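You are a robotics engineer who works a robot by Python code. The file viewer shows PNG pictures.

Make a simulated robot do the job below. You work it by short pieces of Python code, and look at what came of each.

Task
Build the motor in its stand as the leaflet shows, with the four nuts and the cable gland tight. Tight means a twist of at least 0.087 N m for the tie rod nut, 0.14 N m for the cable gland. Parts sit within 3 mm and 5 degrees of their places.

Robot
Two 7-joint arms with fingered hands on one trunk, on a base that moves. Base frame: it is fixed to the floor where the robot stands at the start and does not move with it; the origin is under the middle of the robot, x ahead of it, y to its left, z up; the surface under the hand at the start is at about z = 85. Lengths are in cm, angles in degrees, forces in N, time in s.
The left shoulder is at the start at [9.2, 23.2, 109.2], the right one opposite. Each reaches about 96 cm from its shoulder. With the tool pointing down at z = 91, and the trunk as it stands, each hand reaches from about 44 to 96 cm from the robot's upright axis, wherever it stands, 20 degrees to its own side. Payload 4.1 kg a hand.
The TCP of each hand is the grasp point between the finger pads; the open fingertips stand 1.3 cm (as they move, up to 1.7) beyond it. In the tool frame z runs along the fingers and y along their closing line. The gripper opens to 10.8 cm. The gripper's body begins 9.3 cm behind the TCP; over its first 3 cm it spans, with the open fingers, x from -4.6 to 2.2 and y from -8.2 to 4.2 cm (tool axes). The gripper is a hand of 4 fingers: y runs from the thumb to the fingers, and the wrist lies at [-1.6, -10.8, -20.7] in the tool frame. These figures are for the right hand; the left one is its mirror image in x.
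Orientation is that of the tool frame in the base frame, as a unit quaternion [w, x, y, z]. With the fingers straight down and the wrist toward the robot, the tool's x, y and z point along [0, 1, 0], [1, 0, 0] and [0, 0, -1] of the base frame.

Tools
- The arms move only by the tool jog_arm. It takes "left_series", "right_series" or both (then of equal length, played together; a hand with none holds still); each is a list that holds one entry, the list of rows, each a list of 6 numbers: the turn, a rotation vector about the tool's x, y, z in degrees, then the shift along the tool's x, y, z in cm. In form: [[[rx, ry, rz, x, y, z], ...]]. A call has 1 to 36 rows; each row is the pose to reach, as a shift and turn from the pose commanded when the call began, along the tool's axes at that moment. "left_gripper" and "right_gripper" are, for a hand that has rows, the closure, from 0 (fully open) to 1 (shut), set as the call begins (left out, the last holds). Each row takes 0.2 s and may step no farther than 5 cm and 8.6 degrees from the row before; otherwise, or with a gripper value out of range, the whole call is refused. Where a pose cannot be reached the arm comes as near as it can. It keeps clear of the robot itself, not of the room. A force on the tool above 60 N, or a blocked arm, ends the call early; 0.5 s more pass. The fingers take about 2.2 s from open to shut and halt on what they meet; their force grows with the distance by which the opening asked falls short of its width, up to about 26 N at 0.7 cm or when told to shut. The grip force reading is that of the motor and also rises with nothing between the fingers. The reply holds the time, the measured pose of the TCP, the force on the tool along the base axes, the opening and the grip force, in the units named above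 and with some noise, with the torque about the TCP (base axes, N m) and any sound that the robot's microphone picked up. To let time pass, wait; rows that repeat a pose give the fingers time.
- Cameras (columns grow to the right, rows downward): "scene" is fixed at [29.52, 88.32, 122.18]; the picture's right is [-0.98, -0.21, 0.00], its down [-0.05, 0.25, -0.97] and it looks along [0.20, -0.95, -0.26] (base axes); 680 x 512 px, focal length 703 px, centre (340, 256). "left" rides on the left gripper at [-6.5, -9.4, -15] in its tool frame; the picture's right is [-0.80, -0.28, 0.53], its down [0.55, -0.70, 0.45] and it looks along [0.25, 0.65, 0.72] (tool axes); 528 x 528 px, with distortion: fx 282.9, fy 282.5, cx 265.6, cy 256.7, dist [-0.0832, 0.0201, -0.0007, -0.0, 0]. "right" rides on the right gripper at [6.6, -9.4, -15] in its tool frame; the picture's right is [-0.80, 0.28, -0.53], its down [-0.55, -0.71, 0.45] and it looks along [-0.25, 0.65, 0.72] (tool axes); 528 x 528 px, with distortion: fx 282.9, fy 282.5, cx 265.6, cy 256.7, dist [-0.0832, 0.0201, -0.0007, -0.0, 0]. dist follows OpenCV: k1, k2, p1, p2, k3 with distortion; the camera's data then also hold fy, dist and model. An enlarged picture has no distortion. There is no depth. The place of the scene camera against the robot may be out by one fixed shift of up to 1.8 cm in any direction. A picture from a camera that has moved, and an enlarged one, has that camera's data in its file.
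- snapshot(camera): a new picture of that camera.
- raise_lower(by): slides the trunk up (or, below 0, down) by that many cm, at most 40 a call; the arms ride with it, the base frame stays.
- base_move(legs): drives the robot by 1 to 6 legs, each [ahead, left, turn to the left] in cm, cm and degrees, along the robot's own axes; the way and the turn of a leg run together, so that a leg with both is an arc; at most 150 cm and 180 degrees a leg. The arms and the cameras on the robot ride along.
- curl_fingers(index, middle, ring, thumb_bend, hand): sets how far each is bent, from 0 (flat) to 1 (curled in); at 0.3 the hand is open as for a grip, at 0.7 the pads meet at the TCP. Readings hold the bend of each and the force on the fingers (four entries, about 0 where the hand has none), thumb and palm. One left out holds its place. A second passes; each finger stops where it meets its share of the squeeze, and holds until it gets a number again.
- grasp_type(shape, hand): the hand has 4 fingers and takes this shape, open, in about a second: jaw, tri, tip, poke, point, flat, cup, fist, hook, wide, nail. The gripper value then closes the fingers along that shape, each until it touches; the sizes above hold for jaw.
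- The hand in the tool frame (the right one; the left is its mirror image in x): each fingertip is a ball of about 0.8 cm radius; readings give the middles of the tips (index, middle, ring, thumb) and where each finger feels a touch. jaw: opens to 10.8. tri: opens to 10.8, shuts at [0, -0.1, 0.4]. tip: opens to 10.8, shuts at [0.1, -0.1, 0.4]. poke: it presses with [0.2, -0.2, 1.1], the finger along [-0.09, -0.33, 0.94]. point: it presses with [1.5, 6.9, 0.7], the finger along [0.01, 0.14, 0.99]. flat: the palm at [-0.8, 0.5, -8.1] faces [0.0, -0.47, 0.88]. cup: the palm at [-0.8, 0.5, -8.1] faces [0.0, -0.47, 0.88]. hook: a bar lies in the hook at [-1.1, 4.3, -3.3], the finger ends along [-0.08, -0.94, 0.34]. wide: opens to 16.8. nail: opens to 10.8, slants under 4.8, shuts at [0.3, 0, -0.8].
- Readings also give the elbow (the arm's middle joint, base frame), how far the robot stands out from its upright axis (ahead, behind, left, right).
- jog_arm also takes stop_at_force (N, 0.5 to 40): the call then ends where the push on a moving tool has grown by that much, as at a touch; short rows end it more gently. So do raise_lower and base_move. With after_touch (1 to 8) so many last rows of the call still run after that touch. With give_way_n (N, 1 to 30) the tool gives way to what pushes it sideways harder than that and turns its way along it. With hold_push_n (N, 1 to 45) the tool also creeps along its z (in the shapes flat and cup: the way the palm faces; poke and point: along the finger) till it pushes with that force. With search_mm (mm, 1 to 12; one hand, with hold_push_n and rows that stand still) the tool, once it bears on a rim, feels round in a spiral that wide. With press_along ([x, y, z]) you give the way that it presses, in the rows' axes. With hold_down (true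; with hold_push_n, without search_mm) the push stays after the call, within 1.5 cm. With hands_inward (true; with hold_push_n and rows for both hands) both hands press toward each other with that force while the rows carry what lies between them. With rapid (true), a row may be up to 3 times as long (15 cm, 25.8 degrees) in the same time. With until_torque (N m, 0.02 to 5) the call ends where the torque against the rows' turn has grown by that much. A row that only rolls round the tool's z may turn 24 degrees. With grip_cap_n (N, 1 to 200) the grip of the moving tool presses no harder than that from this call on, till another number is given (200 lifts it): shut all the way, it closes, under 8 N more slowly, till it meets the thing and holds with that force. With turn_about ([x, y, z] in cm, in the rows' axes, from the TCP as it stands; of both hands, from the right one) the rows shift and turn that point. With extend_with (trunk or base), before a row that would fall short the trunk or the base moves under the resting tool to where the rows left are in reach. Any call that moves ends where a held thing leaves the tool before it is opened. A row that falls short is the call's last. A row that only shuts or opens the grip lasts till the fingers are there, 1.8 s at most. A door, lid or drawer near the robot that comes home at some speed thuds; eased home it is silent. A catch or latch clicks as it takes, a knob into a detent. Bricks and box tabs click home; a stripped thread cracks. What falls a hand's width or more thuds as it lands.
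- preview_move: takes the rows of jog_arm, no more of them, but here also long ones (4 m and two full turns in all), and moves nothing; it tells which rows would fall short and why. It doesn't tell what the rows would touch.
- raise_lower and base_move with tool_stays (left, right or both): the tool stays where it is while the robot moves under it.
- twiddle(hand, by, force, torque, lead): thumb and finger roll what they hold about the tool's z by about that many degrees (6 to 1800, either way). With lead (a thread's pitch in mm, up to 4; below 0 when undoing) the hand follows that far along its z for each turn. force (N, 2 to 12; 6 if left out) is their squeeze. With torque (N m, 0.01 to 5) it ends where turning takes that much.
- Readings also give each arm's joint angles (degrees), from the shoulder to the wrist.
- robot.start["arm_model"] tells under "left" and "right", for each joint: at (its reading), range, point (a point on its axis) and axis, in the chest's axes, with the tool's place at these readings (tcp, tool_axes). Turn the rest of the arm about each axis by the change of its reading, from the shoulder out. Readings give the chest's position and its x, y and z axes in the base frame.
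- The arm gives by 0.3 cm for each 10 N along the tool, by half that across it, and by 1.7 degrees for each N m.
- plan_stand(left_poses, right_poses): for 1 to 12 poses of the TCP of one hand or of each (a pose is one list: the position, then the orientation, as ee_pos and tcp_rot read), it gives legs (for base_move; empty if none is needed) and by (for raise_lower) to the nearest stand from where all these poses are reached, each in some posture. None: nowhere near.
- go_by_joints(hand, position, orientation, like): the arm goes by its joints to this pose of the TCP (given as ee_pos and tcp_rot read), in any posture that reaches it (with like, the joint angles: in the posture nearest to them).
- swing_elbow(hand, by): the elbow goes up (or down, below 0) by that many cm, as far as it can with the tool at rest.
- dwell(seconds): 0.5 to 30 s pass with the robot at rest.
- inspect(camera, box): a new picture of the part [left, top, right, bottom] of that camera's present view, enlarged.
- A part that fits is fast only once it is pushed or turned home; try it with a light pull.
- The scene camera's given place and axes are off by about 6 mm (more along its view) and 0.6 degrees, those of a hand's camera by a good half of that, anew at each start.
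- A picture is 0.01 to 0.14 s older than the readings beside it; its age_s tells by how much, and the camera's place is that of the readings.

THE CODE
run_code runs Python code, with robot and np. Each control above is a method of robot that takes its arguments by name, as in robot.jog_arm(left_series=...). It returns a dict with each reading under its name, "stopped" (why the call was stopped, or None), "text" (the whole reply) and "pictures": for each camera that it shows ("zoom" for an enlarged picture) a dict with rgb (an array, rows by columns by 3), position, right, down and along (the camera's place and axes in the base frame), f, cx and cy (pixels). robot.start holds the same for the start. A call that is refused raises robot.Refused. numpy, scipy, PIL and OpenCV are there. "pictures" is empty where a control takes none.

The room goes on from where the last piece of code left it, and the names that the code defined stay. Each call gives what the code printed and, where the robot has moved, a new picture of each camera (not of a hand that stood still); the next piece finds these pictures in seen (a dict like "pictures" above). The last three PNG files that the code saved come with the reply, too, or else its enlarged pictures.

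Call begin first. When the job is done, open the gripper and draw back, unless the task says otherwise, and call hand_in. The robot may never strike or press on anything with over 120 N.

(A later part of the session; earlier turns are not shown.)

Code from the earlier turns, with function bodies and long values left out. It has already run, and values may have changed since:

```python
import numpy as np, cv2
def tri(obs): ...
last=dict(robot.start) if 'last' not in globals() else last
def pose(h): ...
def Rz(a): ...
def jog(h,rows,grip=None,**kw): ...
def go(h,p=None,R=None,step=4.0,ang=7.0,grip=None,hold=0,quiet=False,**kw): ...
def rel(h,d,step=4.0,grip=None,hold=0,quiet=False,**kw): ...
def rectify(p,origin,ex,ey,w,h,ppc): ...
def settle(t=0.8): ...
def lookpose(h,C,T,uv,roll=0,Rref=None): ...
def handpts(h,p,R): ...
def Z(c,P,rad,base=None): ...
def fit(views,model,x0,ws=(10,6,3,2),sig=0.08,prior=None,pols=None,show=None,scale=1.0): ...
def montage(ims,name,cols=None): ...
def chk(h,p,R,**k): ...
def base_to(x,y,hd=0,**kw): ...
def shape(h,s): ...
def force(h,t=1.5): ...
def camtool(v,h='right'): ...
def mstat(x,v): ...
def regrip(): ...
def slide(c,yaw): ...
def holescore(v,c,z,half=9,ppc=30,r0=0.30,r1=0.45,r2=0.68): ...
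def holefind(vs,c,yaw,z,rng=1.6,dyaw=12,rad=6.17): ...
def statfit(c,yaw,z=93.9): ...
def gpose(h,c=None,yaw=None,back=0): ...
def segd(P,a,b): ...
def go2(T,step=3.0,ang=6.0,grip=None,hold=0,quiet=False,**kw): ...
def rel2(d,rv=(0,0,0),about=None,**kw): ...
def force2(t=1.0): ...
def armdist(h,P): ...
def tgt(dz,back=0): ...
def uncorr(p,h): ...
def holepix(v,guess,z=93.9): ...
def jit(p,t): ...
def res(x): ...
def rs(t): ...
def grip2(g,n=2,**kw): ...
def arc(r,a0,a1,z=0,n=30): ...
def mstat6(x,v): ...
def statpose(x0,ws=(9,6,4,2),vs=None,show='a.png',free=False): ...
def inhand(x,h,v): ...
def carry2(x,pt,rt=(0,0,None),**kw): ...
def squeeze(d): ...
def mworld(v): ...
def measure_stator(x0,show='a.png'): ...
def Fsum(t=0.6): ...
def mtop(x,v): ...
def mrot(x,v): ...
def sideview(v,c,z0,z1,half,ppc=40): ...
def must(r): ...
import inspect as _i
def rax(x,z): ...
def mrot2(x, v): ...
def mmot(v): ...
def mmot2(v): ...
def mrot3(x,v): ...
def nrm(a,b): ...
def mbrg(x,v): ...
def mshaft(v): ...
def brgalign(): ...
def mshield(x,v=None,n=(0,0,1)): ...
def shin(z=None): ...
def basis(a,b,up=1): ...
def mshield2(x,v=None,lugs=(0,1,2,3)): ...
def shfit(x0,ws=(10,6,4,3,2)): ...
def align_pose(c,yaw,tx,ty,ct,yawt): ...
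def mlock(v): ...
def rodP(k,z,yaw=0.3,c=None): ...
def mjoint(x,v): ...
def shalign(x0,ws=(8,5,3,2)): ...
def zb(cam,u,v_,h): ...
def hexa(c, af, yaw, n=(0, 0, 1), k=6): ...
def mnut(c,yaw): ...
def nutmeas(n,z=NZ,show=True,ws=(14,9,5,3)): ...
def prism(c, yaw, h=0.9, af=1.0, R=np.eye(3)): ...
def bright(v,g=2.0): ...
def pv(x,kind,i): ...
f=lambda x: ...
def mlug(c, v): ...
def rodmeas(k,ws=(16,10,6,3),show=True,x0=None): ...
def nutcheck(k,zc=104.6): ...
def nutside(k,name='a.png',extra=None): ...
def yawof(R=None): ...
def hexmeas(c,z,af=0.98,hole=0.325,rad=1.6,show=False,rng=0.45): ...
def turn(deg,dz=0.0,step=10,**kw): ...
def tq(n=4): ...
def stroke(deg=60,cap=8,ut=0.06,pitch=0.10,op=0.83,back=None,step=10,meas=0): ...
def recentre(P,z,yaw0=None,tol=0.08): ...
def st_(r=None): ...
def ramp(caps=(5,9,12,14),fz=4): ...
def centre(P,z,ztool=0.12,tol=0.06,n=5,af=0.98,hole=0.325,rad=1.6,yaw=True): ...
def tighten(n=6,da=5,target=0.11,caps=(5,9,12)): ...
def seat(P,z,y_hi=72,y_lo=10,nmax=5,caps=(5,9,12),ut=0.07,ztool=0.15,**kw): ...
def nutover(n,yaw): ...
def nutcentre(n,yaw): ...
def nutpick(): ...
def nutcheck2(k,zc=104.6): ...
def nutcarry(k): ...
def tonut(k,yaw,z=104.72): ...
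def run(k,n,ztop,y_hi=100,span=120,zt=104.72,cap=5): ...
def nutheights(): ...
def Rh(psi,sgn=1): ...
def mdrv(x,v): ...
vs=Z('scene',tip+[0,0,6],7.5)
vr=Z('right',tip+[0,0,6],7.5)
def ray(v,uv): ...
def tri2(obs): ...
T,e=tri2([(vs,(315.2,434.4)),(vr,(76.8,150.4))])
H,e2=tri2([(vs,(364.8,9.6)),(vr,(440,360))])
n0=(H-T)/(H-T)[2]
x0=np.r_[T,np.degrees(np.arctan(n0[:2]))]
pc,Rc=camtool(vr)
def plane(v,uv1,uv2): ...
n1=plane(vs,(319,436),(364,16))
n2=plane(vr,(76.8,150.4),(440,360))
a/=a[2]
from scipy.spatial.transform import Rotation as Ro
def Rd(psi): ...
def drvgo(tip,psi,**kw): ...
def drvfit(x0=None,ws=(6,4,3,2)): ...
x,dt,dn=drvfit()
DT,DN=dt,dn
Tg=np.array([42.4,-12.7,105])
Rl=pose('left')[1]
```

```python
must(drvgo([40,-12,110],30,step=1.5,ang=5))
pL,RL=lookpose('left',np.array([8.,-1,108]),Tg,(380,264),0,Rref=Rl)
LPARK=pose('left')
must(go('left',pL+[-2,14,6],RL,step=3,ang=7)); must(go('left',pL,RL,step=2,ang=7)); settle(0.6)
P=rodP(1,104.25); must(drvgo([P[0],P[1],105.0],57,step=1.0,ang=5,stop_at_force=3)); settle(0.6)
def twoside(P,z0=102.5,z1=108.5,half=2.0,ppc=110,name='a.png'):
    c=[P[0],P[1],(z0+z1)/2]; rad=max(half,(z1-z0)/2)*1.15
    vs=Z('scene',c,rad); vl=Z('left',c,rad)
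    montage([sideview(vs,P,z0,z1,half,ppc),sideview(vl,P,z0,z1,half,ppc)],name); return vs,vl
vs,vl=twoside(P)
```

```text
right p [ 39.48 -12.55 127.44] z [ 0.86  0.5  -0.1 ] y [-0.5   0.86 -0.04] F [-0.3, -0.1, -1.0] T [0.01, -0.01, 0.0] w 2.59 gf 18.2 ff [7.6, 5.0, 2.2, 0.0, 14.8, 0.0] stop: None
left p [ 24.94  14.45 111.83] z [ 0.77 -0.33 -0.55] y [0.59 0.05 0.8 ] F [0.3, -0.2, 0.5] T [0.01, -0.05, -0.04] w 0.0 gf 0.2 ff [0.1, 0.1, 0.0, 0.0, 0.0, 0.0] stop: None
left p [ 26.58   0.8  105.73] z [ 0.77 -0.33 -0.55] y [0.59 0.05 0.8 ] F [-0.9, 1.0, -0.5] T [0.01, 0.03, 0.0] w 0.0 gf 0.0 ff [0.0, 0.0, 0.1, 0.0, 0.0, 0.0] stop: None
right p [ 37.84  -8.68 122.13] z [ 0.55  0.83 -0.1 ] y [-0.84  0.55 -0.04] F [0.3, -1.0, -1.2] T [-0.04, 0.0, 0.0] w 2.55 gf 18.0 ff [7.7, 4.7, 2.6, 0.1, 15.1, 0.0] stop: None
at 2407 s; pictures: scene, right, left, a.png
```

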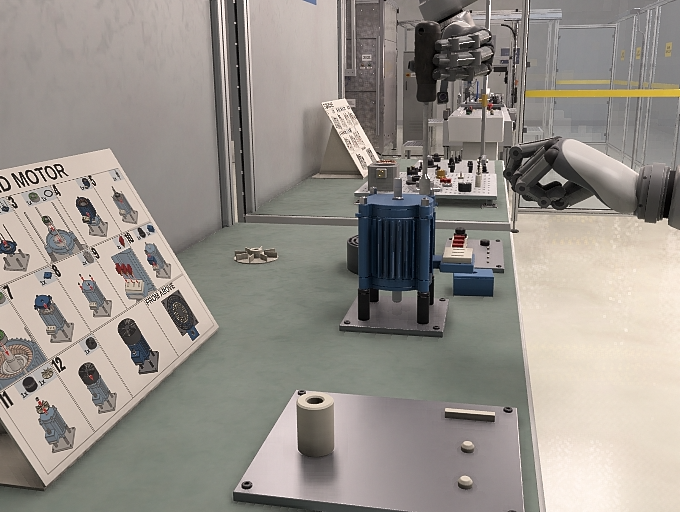

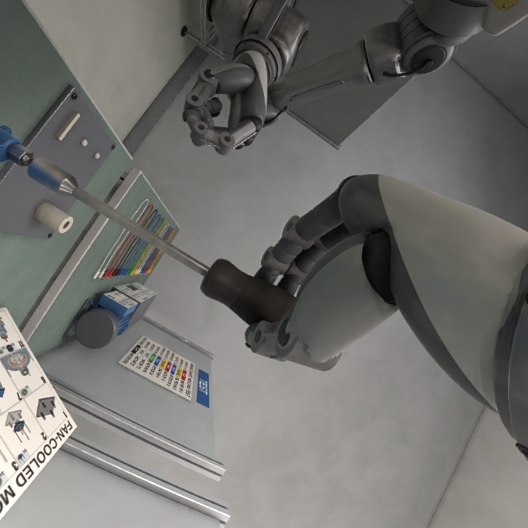

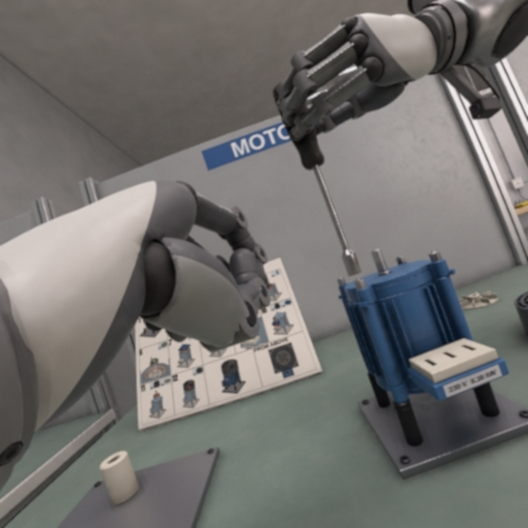

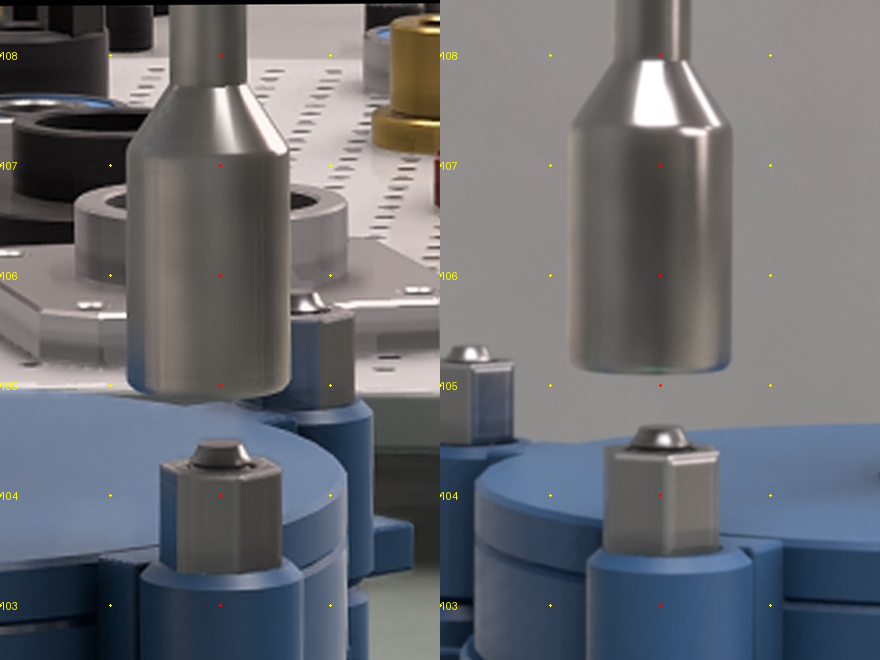

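```python
def sideraw(v,c,z0,z1,half,ppc):
    d=np.r_[c[:2],0]-np.r_[v['position'][:2],0]; d/=np.linalg.norm(d); e=np.cross(d,[0,0,1])
    return rectify(v,np.r_[c[:2],z1]-e*half,e,[0,0,-1],2*half,z1-z0,ppc).astype(float),e
def pairc(v,c,z0,z1,wmin,wmax,rng=0.5,ppc=100):
    import cv2
    half=wmax/2+rng+0.15; im,e=sideraw(v,c,z0,z1,half,ppc); im=cv2.GaussianBlur(im,(0,0),1.2)
    g=np.sqrt((np.gradient(im,axis=1)**2).sum(2)); g=np.minimum(g,6).mean(0); best=(-1,0,0); n=len(g)
    for w in range(int(wmin*ppc),int(wmax*ppc)+1):
        s=g[:-w]+g[w:]; cs=(np.arange(n-w)+w/2)/ppc-half; s[np.abs(cs)>rng]=-1; i=np.argmax(s)
        if s[i]>best[0]: best=(s[i],cs[i],w/ppc)
    return best[1],best[2],e
def sockoff(P,ztip,show=True):
    vs,vl=twoside(P) ; A=[];b=[]
    for v in (vs,vl):
        dz=0.15 if v['cam']=='left' else 0
        s,ws,e=pairc(v,P,ztip+0.35+dz,ztip+1.7+dz,1.44,1.52); l,wl,_=pairc(v,P,103.5+dz,104.0+dz,0.97,1.17,rng=0.3)
        A.append(e[:2]); b.append(s-l); print(v['cam'],'socket %.2f (%.2f) nut %.2f (%.2f)'%(s,ws,l,wl),end=' | ')
    d=np.linalg.solve(A,b); print('socket-nut',d); return d
def tipz(): p,R=pose('right'); return (p+R@DT)[2]
d=sockoff(P,tipz())
must(rel('right',[-d[0]*0.8,-d[1]*0.8,-0.3],step=0.15)); settle(0.6)
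d=sockoff(P,tipz())
```

```text
scene socket -0.14 (1.45) nut 0.08 (0.97) | left socket -0.09 (1.44) nut 0.01 (1.05) | socket-nut [0.21 0.05]
right p [ 37.66  -8.79 121.9 ] z [ 0.54  0.84 -0.1 ] y [-0.84  0.54 -0.04] F [0.8, 0.4, -1.5] T [0.02, 0.0, -0.01] w 2.58 gf 17.8 ff [7.8, 4.7, 2.5, 0.0, 15.2, 0.0] stop: None
scene socket 0.09 (1.48) nut 0.08 (0.97) | left socket -0.01 (1.44) nut 0.00 (1.05) | socket-nut [-0.01  0.01]
at 2410 s; pictures: scene, right, a.png
```

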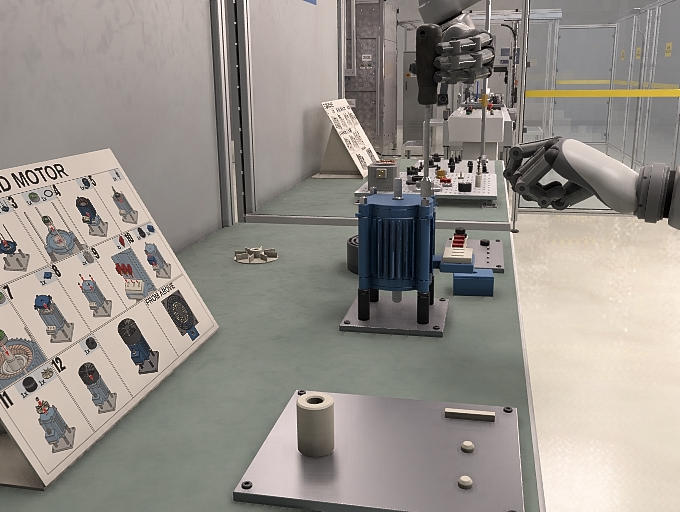

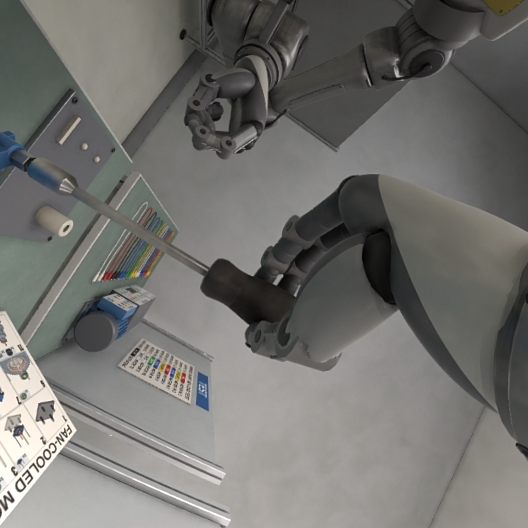

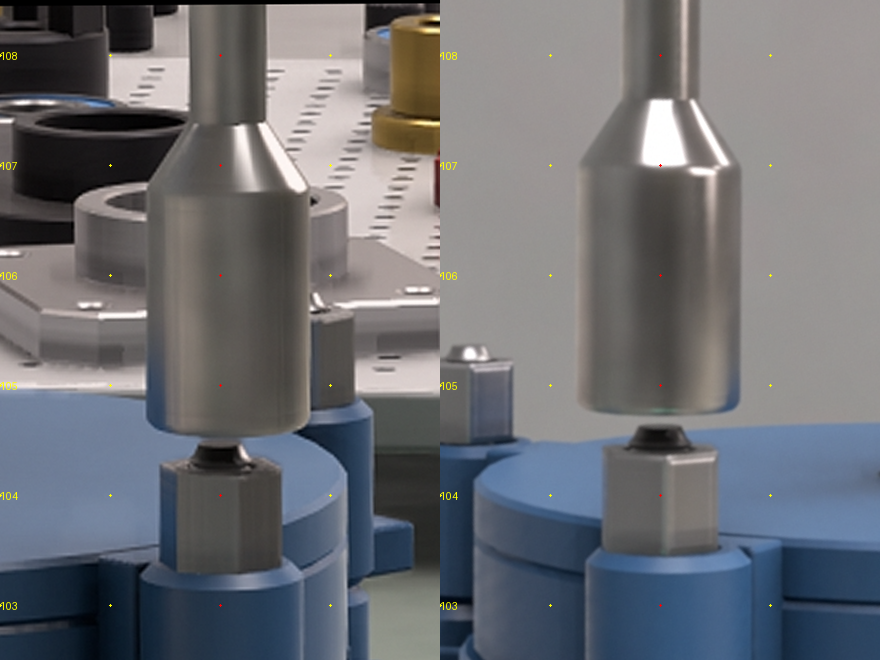

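```python
def sockoff(P,ztip):
    vs,vl=twoside(P); s,ws,e1=pairc(vs,P,ztip+0.35,ztip+1.7,1.46,1.52)
    s2,ws2,e2=pairc(vl,P,ztip+0.5,ztip+1.85,1.44,1.52); l,wl,_=pairc(vl,P,103.6,104.15,0.99,1.17,rng=0.3)
    d=np.linalg.solve([e1[:2],e2[:2]],[s-0.01,s2-l]); print('scene %.2f left %.2f-%.2f (%.2f) socket-nut'%(s,s2,l,wl),d,'tipz %.2f'%ztip); return d
r=rel('right',[0.05,0,-0.1],step=0.1)
r=rel('right',[0,0,-1.2],step=0.08,stop_at_force=2.5); force('right',0.6); print(tipz())
vs,vl=twoside(P)
```

```text
right p [ 37.66  -8.8  121.91] z [ 0.54  0.84 -0.1 ] y [-0.84  0.54 -0.04] F [0.7, 0.0, -0.8] T [0.02, 0.0, 0.01] w 2.53 gf 18.0 ff [6.8, 4.8, 2.8, 0.1, 14.7, 0.1] stop: None
right p [ 37.67  -8.88 121.43] z [ 0.54  0.84 -0.1 ] y [-0.84  0.54 -0.04] F [-0.6, -0.1, 1.3] T [-0.01, 0.01, -0.03] w 2.51 gf 17.8 ff [6.9, 5.0, 2.8, 0.0, 14.6, 0.1] stop: stopped in row 9 (right hand): the force on the tool changed by as much as was asked; the commanded pose now lies on the row's line, as far along as the tool got
right p [ 37.67  -8.9  121.42] Fmean [0.8, 0.5, 1.0] T [-0.04, 0.04, 0.0] ff [7.5, 5.2, 2.1, 0.0, 14.6, 0.0] w 2.48
104.06079061422284
at 2414 s; pictures: scene, right, a.png
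```

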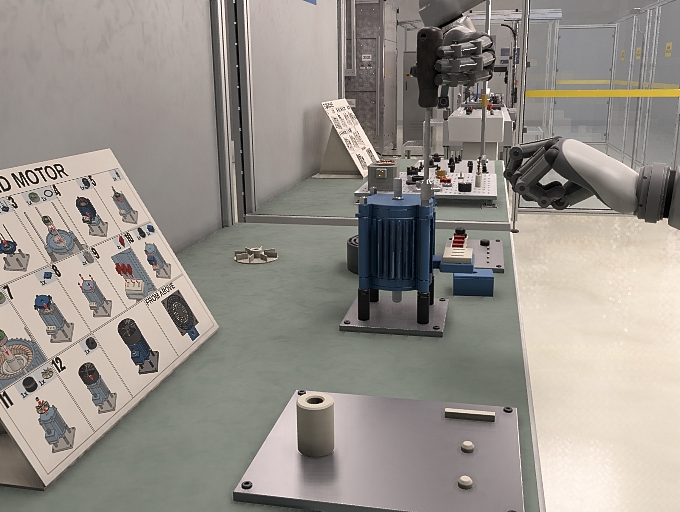

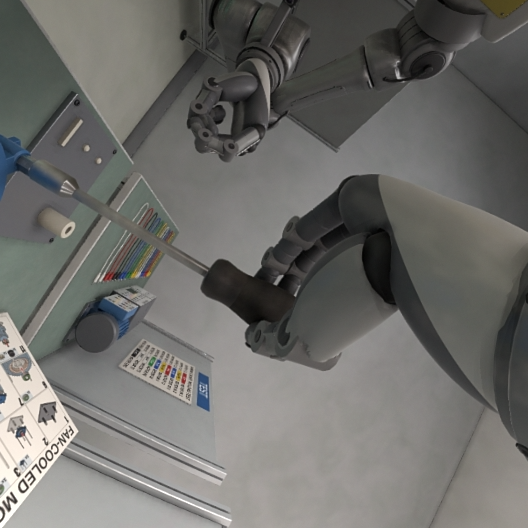

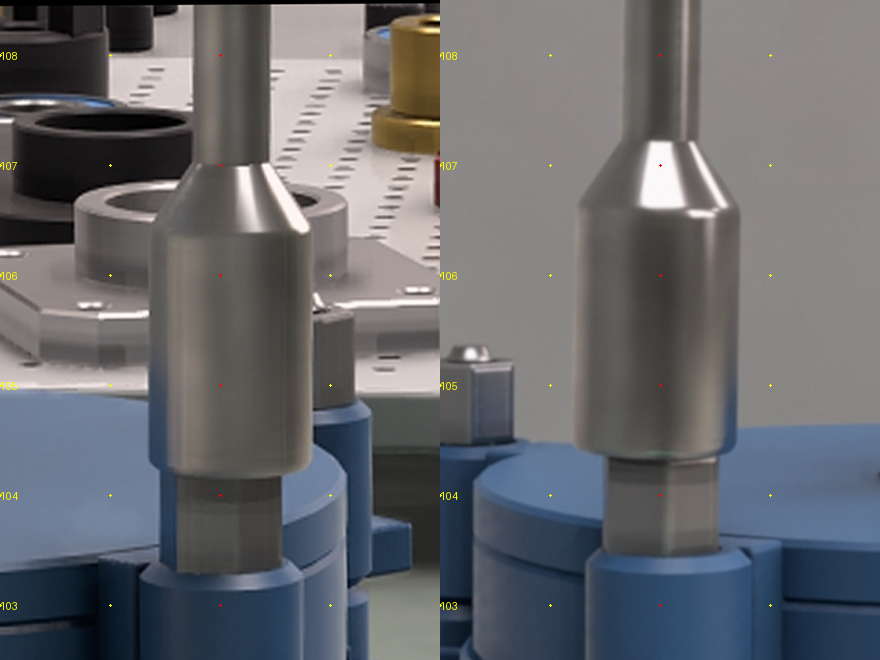

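```python
def sockcentre(P,n=5,tol=0.045):
    for i in range(n):
        d=sockoff(P,tipz()+0.15)
        if np.linalg.norm(d)<tol: return True
        k=0.8 if np.linalg.norm(d)>0.15 else 1.0
        rel('right',[-d[0]*k,-d[1]*k,0],step=0.15,quiet=True); settle(0.5)
    return False
def psinow(): R=pose('right')[1]; return np.degrees(np.arctan2(R[1,2],R[0,2]))
def dturn(deg,step=1.5,**kw):
    R=pose('right')[1]; ax=R.T@np.array([0,0,-1.]); n=max(1,int(np.ceil(abs(deg)/step)))
    rows=[list(ax*deg*(i+1)/n)+[0,0,0] for i in range(n)]
    if 'hold_push_n' in kw: kw['press_along']=[float(a) for a in ax]
    return jog('right',rows,turn_about=[float(a) for a in DT],**kw)
rel('right',[0.05,0,0.3],step=0.15); settle(0.5); print(sockcentre(P))
r=rel('right',[0,0,-1.1],step=0.08,stop_at_force=2.5); settle(0.5); z0=tipz(); print(z0); sockoff(P,z0+0.15)
for i in range(3):
    if tipz()<103.75: break
    r=dturn(5,step=0.7,hold_push_n=2.5); print('psi %.1f tipz %.2f'%(psinow(),tipz()),r['right_wrist_force'],r['right_torque'],r['stopped'])
vs,vl=twoside(P)
```

```text
right p [ 37.69  -8.77 121.6 ] z [ 0.54  0.84 -0.1 ] y [-0.84  0.54 -0.04] F [-0.8, 0.5, -1.2] T [-0.02, 0.03, 0.0] w 2.52 gf 18.0 ff [7.5, 5.4, 2.3, 0.0, 15.1, 0.0] stop: None
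scene -0.24 left -0.21-0.01 (1.05) socket-nut [0.24 0.17] tipz 104.39
scene -0.08 left -0.15-0.02 (1.05) socket-nut [0.08 0.15] tipz 104.45
scene -0.05 left -0.03-0.02 (1.05) socket-nut [0.06 0.04] tipz 104.46
scene 0.15 left 0.09-0.02 (1.05) socket-nut [-0.13 -0.04] tipz 104.58
scene 0.10 left 0.08-0.01 (1.05) socket-nut [-0.09 -0.05] tipz 104.39
False
right p [ 37.61  -9.07 121.47] z [ 0.54  0.84 -0.1 ] y [-0.84  0.54 -0.04] F [-0.4, -0.2, 0.2] T [-0.02, -0.03, 0.0] w 2.28 gf 17.5 ff [7.3, 5.5, 2.0, 0.1, 15.0, 0.1] stop: stopped in row 6 (right hand): the force on the tool changed by as much as was asked; the commanded pose now lies on the row's line, as far along as the tool got
104.11079061422285
scene -0.01 left 0.19-0.02 (1.06) socket-nut [ 0.04 -0.18] tipz 104.26
psi 52.1 tipz 104.14 [0.5, -0.3, 0.7] [-0.06, -0.04, 0.01] None
psi 47.2 tipz 104.14 [0.3, -0.3, 2.1] [-0.03, 0.03, -0.01] None
psi 42.2 tipz 104.16 [0.5, -0.1, 2.3] [-0.02, -0.03, 0.0] None
at 2430 s; pictures: scene, right, a.png
```

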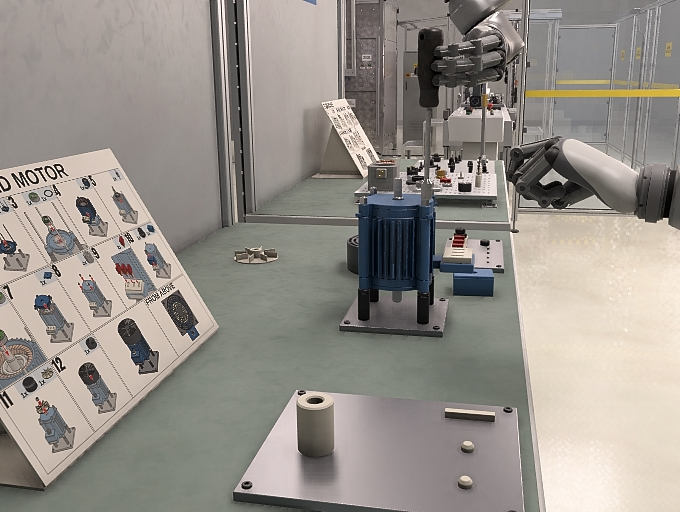

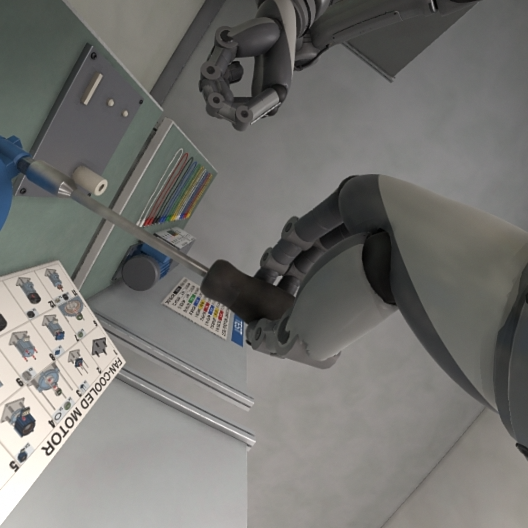

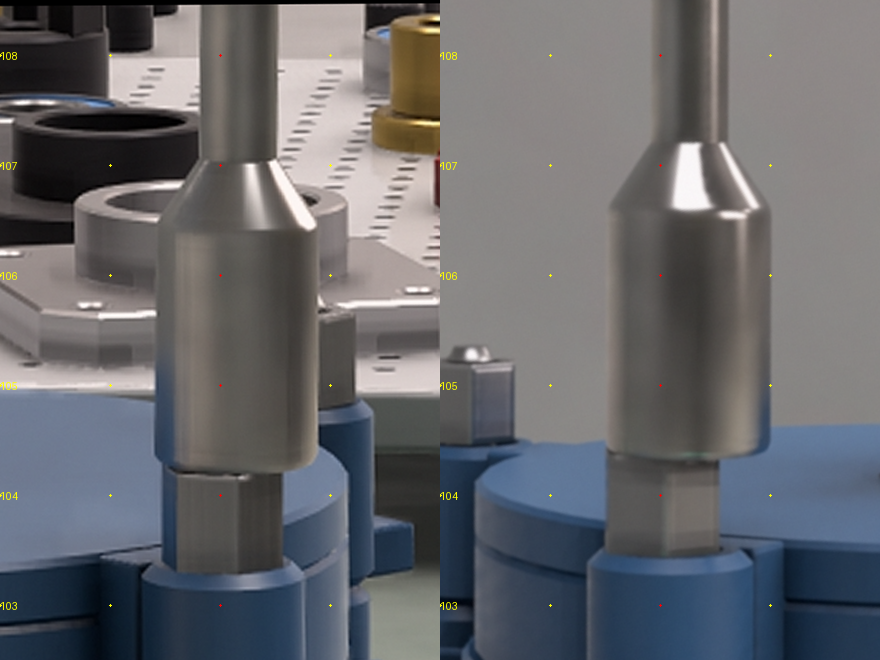

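```python
def slide(dxy,dpsi=0.0,push=1.5,n=6,wig=0.0):
    R=pose('right')[1]; ax=R.T@np.array([0,0,-1.]); rows=[]
    for i in range(n):
        f=min(1,(i+1)/(n-2)); w=wig*np.sin(2*np.pi*(i+1)/n)
        rows.append(list(ax*(dpsi*f+w))+list(R.T@np.array([dxy[0]*f,dxy[1]*f,0])))
    return jog('right',rows,turn_about=[float(a) for a in DT],hold_push_n=push,press_along=[float(a) for a in ax])
def sockz(vl,P):
    # height of the socket's shoulder (cone start) from the left camera, as tip height
    im,e=sideraw(vl,P,105.0,108.6,1.1,100); g=im.mean(2); bg=np.median(g[:, :8]); return None
def engage(P,psi,n=8):
    for i in range(n):
        z=tipz(); d=sockoff(P,z+0.15)
        if z<103.85: return True
        r=slide(-d*0.9,dpsi=psinow()-psi,wig=2.5); print('   psi %.1f tipz %.2f'%(psinow(),tipz()),r['right_wrist_force'],r['stopped'])
    return tipz()<103.85
rel('right',[0,0,0.15],step=0.15); dturn(-9,step=3); settle(0.5)
print(engage(P,51,5)); vs,vl=twoside(P)
```

```text
right p [ 37.5   -8.84 121.54] z [ 0.74  0.67 -0.1 ] y [-0.67  0.74 -0.04] F [0.1, 0.1, -0.3] T [0.0, 0.0, 0.0] w 2.3 gf 18.5 ff [7.7, 5.5, 2.0, 0.0, 15.3, 0.0] stop: None
scene 0.08 left 0.20-0.02 (1.03) socket-nut [-0.05 -0.17] tipz 104.44
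   psi 51.0 tipz 103.95 [-0.5, 0.5, -0.6] None
scene 0.05 left 0.07-0.02 (1.04) socket-nut [-0.03 -0.05] tipz 104.10
   psi 50.6 tipz 103.63 [-0.4, -0.4, -0.5] None
scene 0.05 left 0.07-0.00 (1.07) socket-nut [-0.03 -0.06] tipz 103.78
True
at 2436 s; pictures: scene, right, a.png
```

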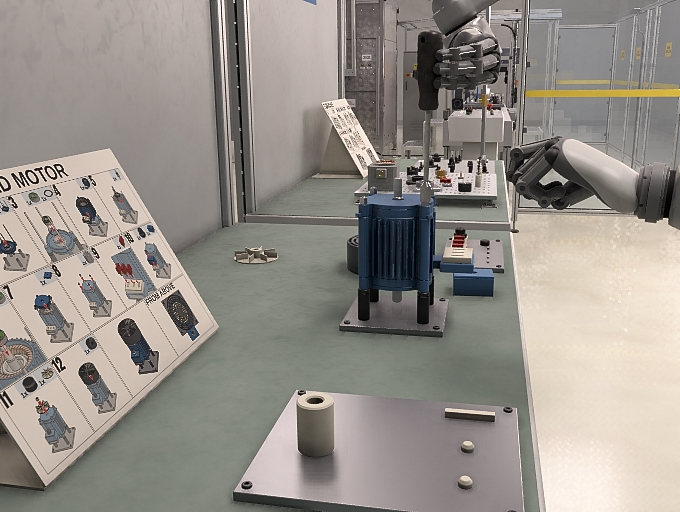

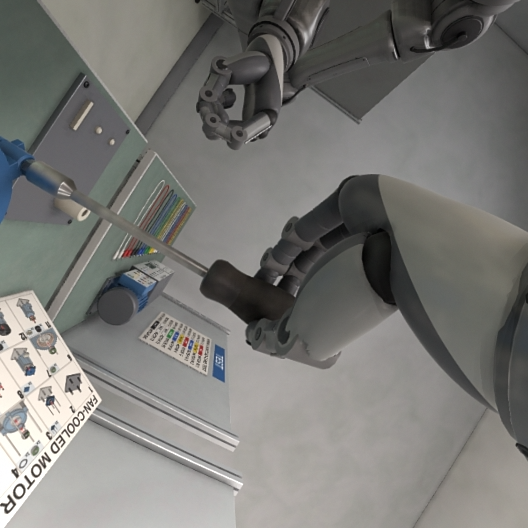

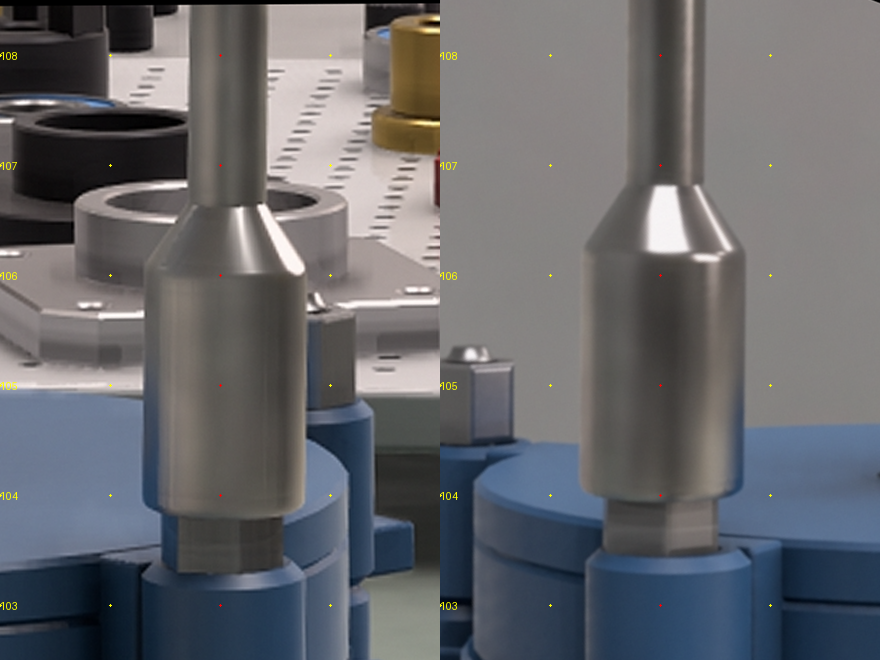

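```python
def twist(n=4):
    v=[];Fs=[];Ts=[]
    for i in range(n):
        r=settle(0.5); p,R=pose('right'); rr=-(R@DT)/100; F=np.array(r['right_mean force']); T=np.array(r['right_torque'])+np.cross(rr,F); v.append(T[2]); Fs.append(F); Ts.append(T)
    return float(np.mean(v)),np.mean(Fs,0),np.mean(Ts,0)
r=slide([0,0],push=2,n=8); print(tipz(),r['right_wrist_force']); rel('right',[0,0,0.08],step=0.1,quiet=True)
t0,F,T=twist(6); print('zero %.3f'%t0,F,T,tipz())
for i in range(9):
    r=dturn(8,step=1.3,until_torque=0.13); t,F,T=twist(3); print('psi %.1f twist %.3f'%(psinow(),t),F,T,'tipz %.2f'%tipz(),last['right_finger forces'],r['stopped'])
    if r['stopped'] or t>0.06: break
vs,vl=twoside(P)
```

```text
103.21869903022244 [-1.1, 0.5, 1.0]
zero -0.006 [ 0.26 -0.22 -0.96] [ 0.01 -0.   -0.01] 103.24869903022244
psi 43.0 twist 0.048 [0.3  0.03 0.39] [-0.01  0.05  0.05] tipz 103.20 [7.4, 4.8, 2.5, 0.1, 15.0, 0.1] None
psi 35.2 twist 0.002 [ 0.27 -0.14  0.1 ] [-0.01  0.    0.  ] tipz 103.30 [6.6, 5.3, 2.9, 0.0, 15.0, 0.0] None
psi 27.2 twist 0.007 [ 0.51 -0.44 -0.55] [0.03 0.07 0.01] tipz 103.18 [6.8, 4.6, 3.0, 0.1, 14.6, 0.0] None
psi 19.0 twist 0.010 [ 0.16 -0.48  0.25] [0.02 0.   0.01] tipz 103.32 [6.9, 4.5, 2.8, 0.0, 14.5, 0.1] None
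psi 11.0 twist 0.010 [ 0.47 -0.34 -3.61] [0.   0.03 0.01] tipz 103.34 [6.9, 4.7, 2.9, 0.0, 14.8, 0.0] None
psi 2.9 twist 0.043 [ 0.03 -0.49  0.47] [0.01 0.   0.04] tipz 103.32 [7.0, 4.5, 3.0, 0.0, 14.7, 0.0] None
psi -5.2 twist 0.031 [ 0.21 -0.61  0.05] [0.03 0.02 0.03] tipz 103.34 [6.9, 4.4, 3.1, 0.0, 14.7, 0.0] None
psi -13.1 twist 0.044 [ 0.13 -0.62 -0.76] [0.03 0.   0.04] tipz 103.31 [6.8, 4.5, 3.0, 0.0, 14.8, 0.0] None
psi -20.8 twist 0.094 [ 0.58 -0.88  0.1 ] [0.11 0.1  0.09] tipz 103.42 [6.3, 4.5, 3.1, 0.1, 14.6, 0.0] None
at 2473 s; pictures: scene, right, a.png
```

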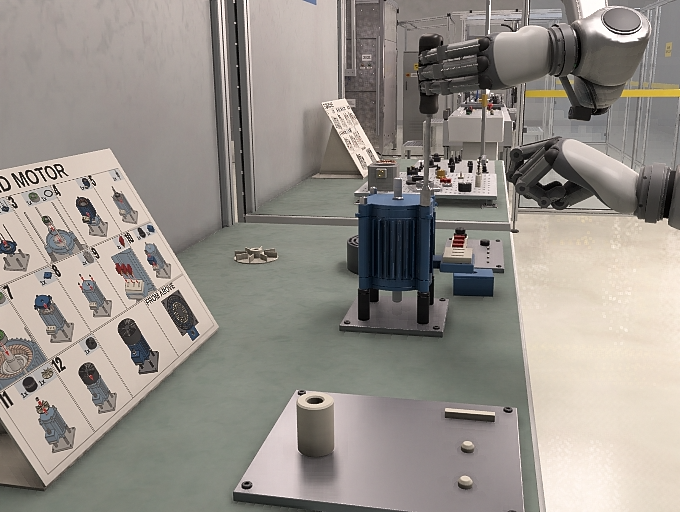

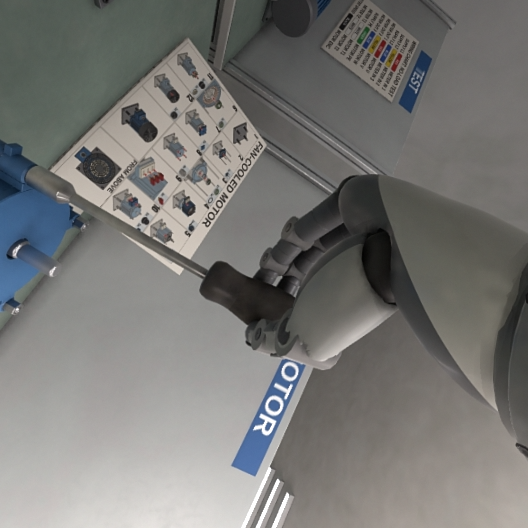

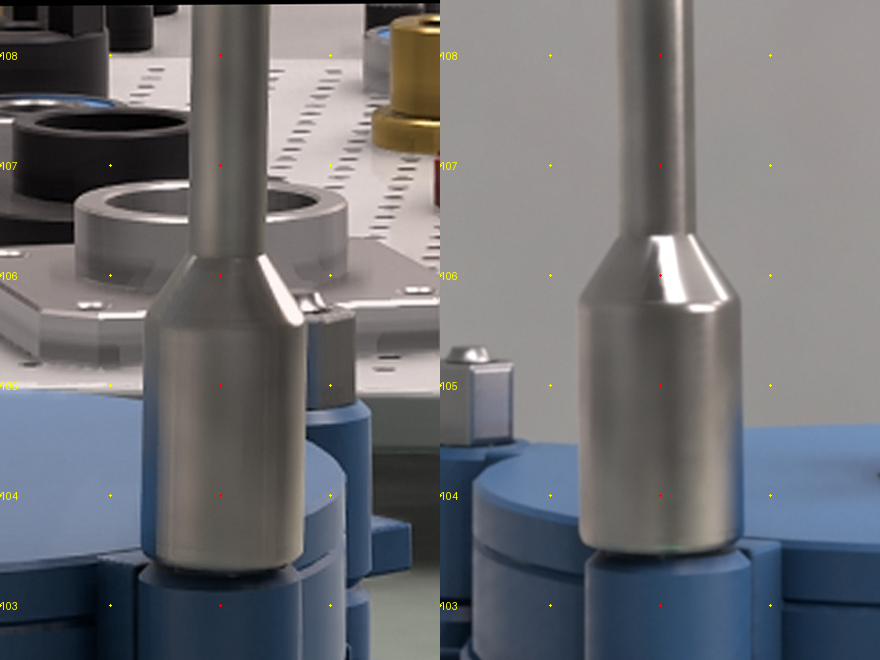

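```python
for i in range(5):
    r=dturn(3,step=0.75,until_torque=0.1); t,F,T=twist(6); print('psi %.1f twist %.3f'%(psinow(),t),F,T,'tipz %.2f'%tipz(),last['right_finger forces'],last['right_gripper_width'],r['stopped'],[l for l in r['text'].split('\n') if 'sound' in l.lower() or 'short' in l])
    if r['stopped'] or t>0.135: break
vs,vl=twoside(P)
```

```text
psi -24.0 twist 0.061 [ 0.49 -0.29 -0.19] [0.04 0.07 0.06] tipz 103.27 [6.7, 4.6, 2.9, 0.0, 14.4, 0.0] 2.26 None []
psi -27.0 twist 0.087 [ 0.52 -0.41  0.78] [0.05 0.07 0.09] tipz 103.14 [6.7, 4.4, 2.8, 0.0, 14.3, 0.1] 2.26 None []
psi -30.2 twist 0.079 [ 0.37 -0.33  0.03] [0.05 0.04 0.08] tipz 103.29 [6.8, 4.4, 2.8, 0.0, 14.1, 0.0] 2.22 None []
psi -33.1 twist 0.089 [ 0.21 -0.63 -4.04] [0.08 0.04 0.09] tipz 103.34 [6.8, 5.0, 2.8, 0.0, 14.9, 0.1] 2.25 None []
psi -36.1 twist 0.110 [ 0.61 -0.66 -5.07] [0.1  0.1  0.11] tipz 103.25 [7.2, 4.7, 2.9, 0.1, 14.8, 0.1] 2.24 None []
at 2496 s; pictures: scene, right, a.png
```

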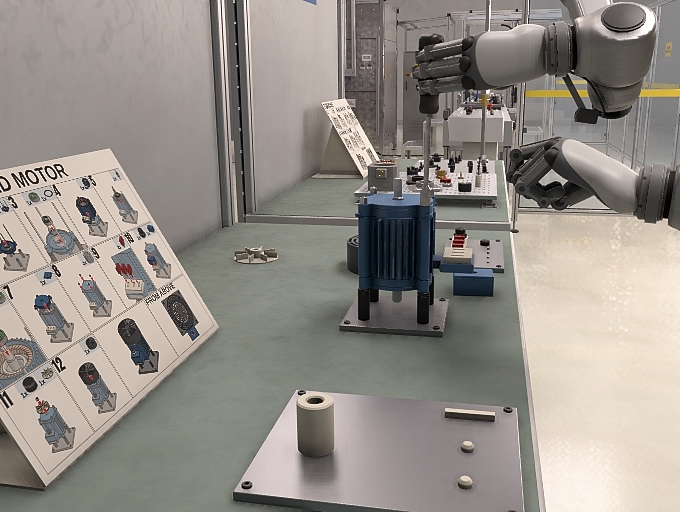

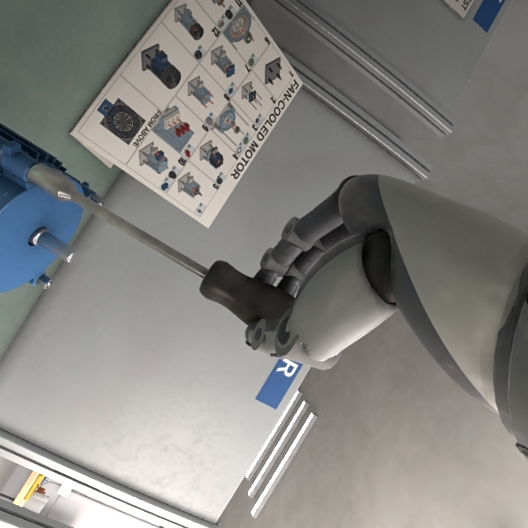

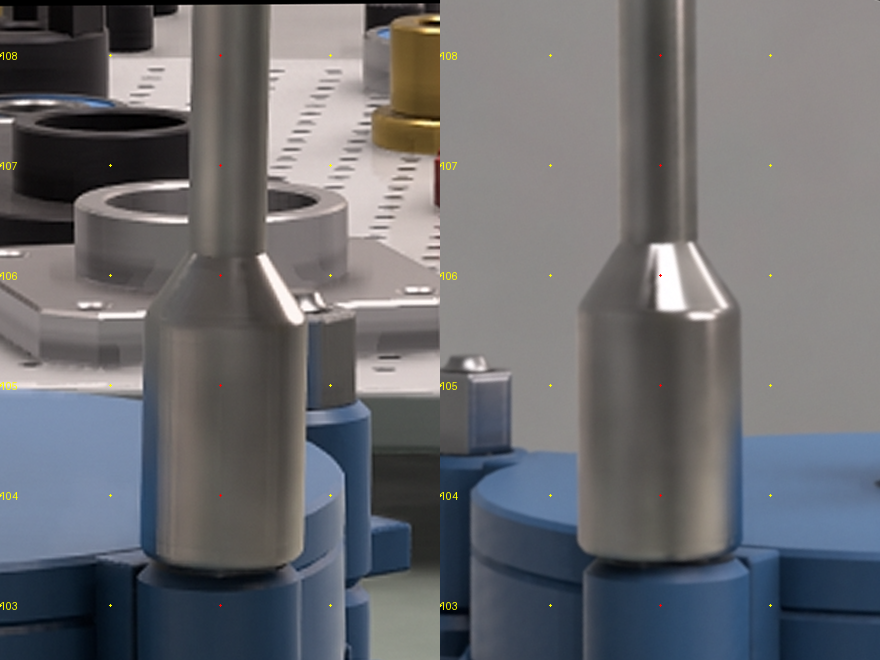

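```python
def dprev(deg):
    p,R=pose('right'); Q=Rz(-deg); tip=p+R@DT; rows=[]
    for f in (0.25,0.5,0.75,1):
        Qf=Rz(-deg*f); Rn=Qf@R; pn=tip-Rn@DT; rows.append(list(np.degrees(Ro.from_matrix(R.T@Rn).as_rotvec()))+list(R.T@(pn-p)))
    print(robot.preview_move(right_series=[[[float(a) for a in r] for r in rows]])['text'].split('\n')[0][:300])
dprev(18); print(last['right_joint angles'],last['right_elbow'],pose('left')[0])
```

```text
every row is in reach
[104.5, 30.6, -112.4, 115.7, 12.0, -93.4, 42.5] [14.85, -34.45, 141.06] [ 26.7    0.92 105.77]
at 2496 s; pictures: scene
```

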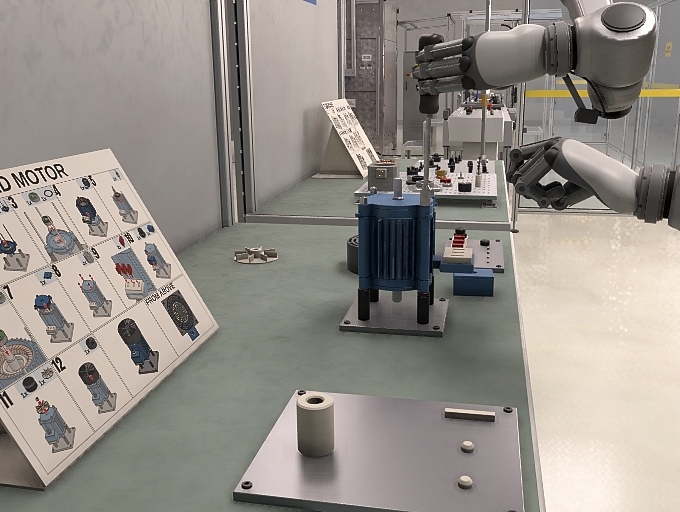

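```python
must(rel('left',[0,0,-3],step=0.6)); settle(0.5)
for i in range(5):
    r=dturn(4,step=0.8,until_torque=0.1); t,F,T=twist(6); print('psi %.1f twist %.3f'%(psinow(),t),F,T,'tipz %.2f'%tipz(),last['right_finger forces'],last['right_gripper_width'],r['stopped'],[l for l in r['text'].split('\n') if 'sound' in l.lower() or 'short' in l])
    if r['stopped'] or t>0.14: break
vs,vl=twoside(P)
```

```text
left p [ 26.64   0.84 102.61] z [ 0.77 -0.33 -0.55] y [0.6  0.05 0.8 ] F [-0.5, -0.3, 0.7] T [-0.02, 0.02, 0.05] w 0.0 gf 0.0 ff [0.0, 0.0, 0.0, 0.1, 0.0, 0.1] stop: None
psi -40.1 twist 0.088 [ 0.2  -1.04 -3.94] [0.13 0.05 0.09] tipz 103.31 [6.7, 4.6, 3.2, 0.0, 14.9, 0.0] 2.21 None []
psi -44.1 twist 0.113 [ 0.49 -0.77 -3.45] [0.1  0.09 0.11] tipz 103.35 [7.0, 4.7, 3.0, 0.0, 14.8, 0.0] 2.22 None []
psi -48.1 twist 0.101 [ 0.63 -0.43 -0.56] [0.05 0.11 0.1 ] tipz 103.26 [7.0, 4.6, 2.9, 0.1, 14.6, 0.0] 2.22 None []
psi -52.0 twist 0.162 [ 0.75 -0.89 -0.47] [0.14 0.13 0.16] tipz 103.26 [7.1, 4.3, 2.9, 0.0, 14.2, 0.0] 2.19 None []
at 2517 s; pictures: scene, right, left, a.png
```

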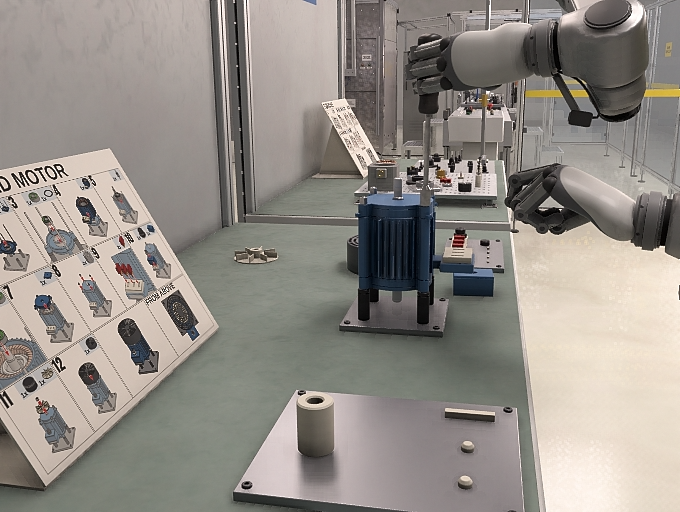

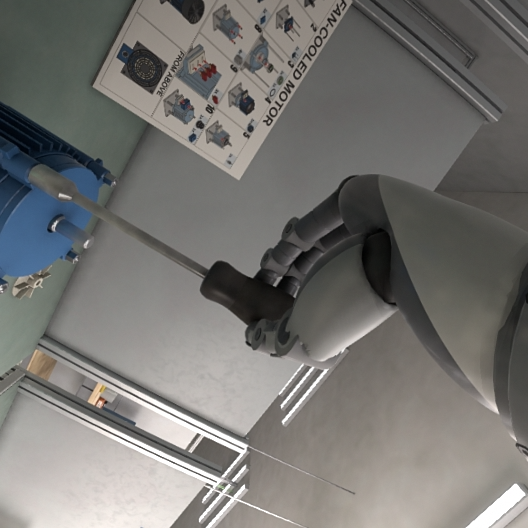

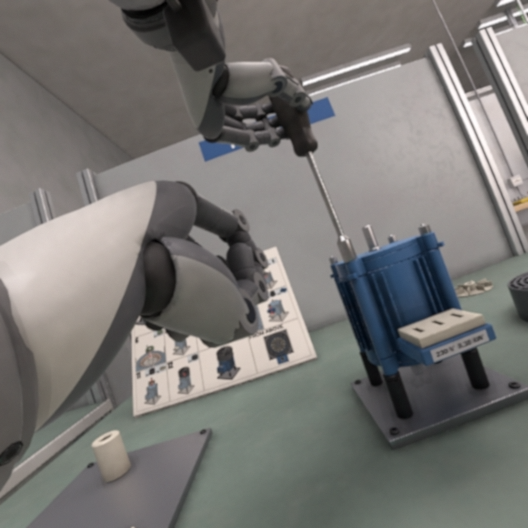

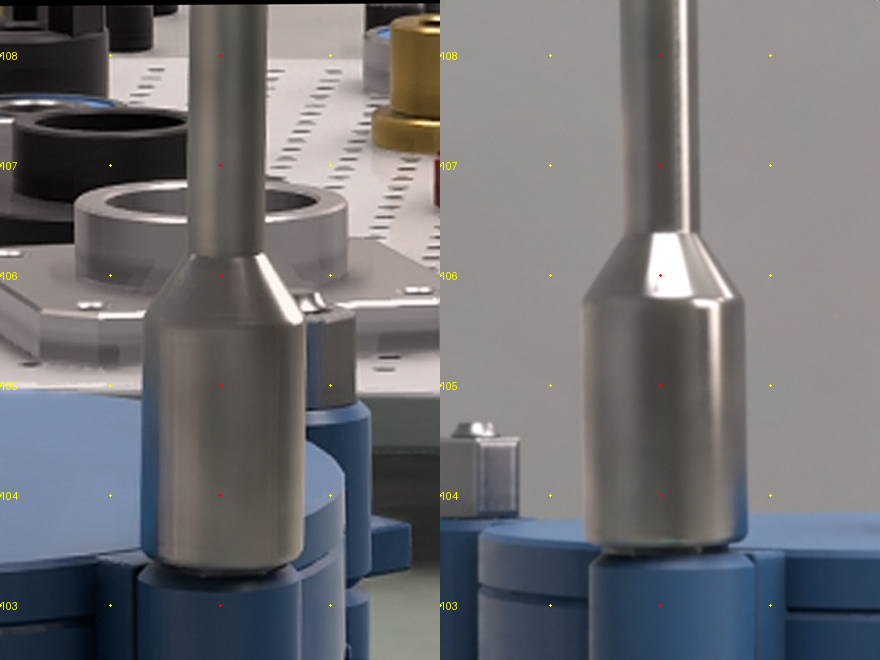

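```python
import inspect as ins
print(pose('right'), psinow(), tipz())
print(last.keys())
```

```text
(array([ 37.57,  -7.83, 120.62]), array([[-0.09,  0.79,  0.61],
       [ 0.06,  0.62, -0.78],
       [-0.99, -0.03, -0.1 ]])) -52.03686576674794 103.25724067709399
dict_keys(['stopped', 'text', 'clock', 'left_ee_pos', 'left_tcp_rot', 'left_wrist_force', 'left_torque', 'left_gripper_width', 'left_grip_force', 'left_shape', 'left_bend', 'left_finger forces', 'left_fingertips', 'left_joint angles', 'left_elbow', 'right_ee_pos', 'right_tcp_rot', 'right_wrist_force', 'right_torque', 'right_gripper_width', 'right_grip_force', 'right_shape', 'right_bend', 'right_finger forces', 'right_fingertips', 'right_joint angles', 'right_elbow', 'trunk travel left (down, up)', 'robot x, y, heading', 'stands out', 'chest position', 'chest axes', 'pictures', 'arm_model', "left joints allow a turn about the tool's z of", 'taken', 'left_mean force', 'right_mean force', "right joints allow a turn about the tool's z of", 'right_touch', 'stopped in row 13 (right hand)', 'stopped in row 12 (right hand)', 'stopped in row 7 (right hand)', 'stopped in row 2 (right hand)', 'stopped in row 3 (right hand)', 'stopped in row 8 (right hand)', 'stopped in row 10 (right hand)', 'stopped in row 1 (right hand)', 'left_touch', 'stopped in row 6 (left hand)', 'stopped in row 6 (right hand)', 'stopped in row 4 (right hand)', 'stopped in row 9 (right hand)', 'stopped in row 15 (right hand)', 'stopped in row 14 (right hand)', 'stopped in row 17 (right hand)', 'fingers rolled', 'strokes', 'stops so far', 'right hand out of reach, approached as far as the arm can'])
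at 2517 s; pictures: none, as the robot has not moved
```

```python
t,F,T=twist(16); print(t,F,T)
print(last['text'])
twoside(rodP(1,104))
```

```text
0.1541142107683992 [ 0.7  -0.99 -0.22] [0.16 0.12 0.15]
clock: 2525.0
left_ee_pos: [26.61, 0.86, 102.62]
left_tcp_rot: [0.43, 0.661, 0.581, 0.201]
left_wrist_force: [0.0, -0.9, -0.9]
left_mean force: [0.12, 0.01, 0.43]
left_torque: [0.03, -0.01, 0.01]
left_gripper_width: 0.0
left_grip_force: 0.1
left_shape: fist
left_bend: [0.77, 1.0, 1.0, 0.99]
left_finger forces: [0.0, 0.1, 0.1, 0.1, 0.1, 0.0]
left_fingertips: [[-0.78, 0.76, -2.14], [1.05, -0.7, -6.2], [2.78, -1.07, -6.83], [-1.0, 2.42, -3.37]]
left_joint angles: [27.2, 46.6, -68.2, 119.3, -55.5, -60.7, 112.4]
left_elbow: [-5.95, 40.42, 104.63]
right_ee_pos: [37.57, -7.83, 120.62]
right_tcp_rot: [0.596, 0.313, 0.673, -0.305]
right_wrist_force: [0.9, -1.0, 0.3]
right_mean force: [0.5, -0.94, -0.43]
right_torque: [0.03, 0.01, 0.17]
right_gripper_width: 2.24
right_grip_force: 17.7
right_shape: jaw
right_bend: [0.64, 0.64, 0.64, 0.59]
right_finger forces: [7.0, 4.7, 2.8, 0.1, 14.6, 0.0]
right_fingertips: [[0.87, 1.61, 0.5], [-0.94, 1.63, 0.31], [-2.63, 1.71, -0.03], [-0.04, -2.07, 0.32]]
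right_touch: [[0.87, 1.29, 0.41], [-1.04, 1.44, 0.34], [-2.77, 1.36, -0.03], [-0.09, -1.73, 0.2]]
right_joint angles: [103.7, 22.5, -107.8, 106.5, 25.6, -105.3, 42.1]
right_elbow: [15.59, -29.26, 139.39]
trunk travel left (down, up): [-79.3, 14.7]
robot x, y, heading: [-31.43, -8.37, -0.1]
stands out: [72.1, 28.9, 55.7, 30.5]
chest position: [-30.57, -7.96, 128.74]
chest axes: [[1.0, 0.0018, -0.0041], [-0.0018, 1.0, -0.0011], [0.0041, 0.0011, 1.0]]
stops so far: 1, the hardest at 72 N
at 2525 s; pictures: scene, a.png
```

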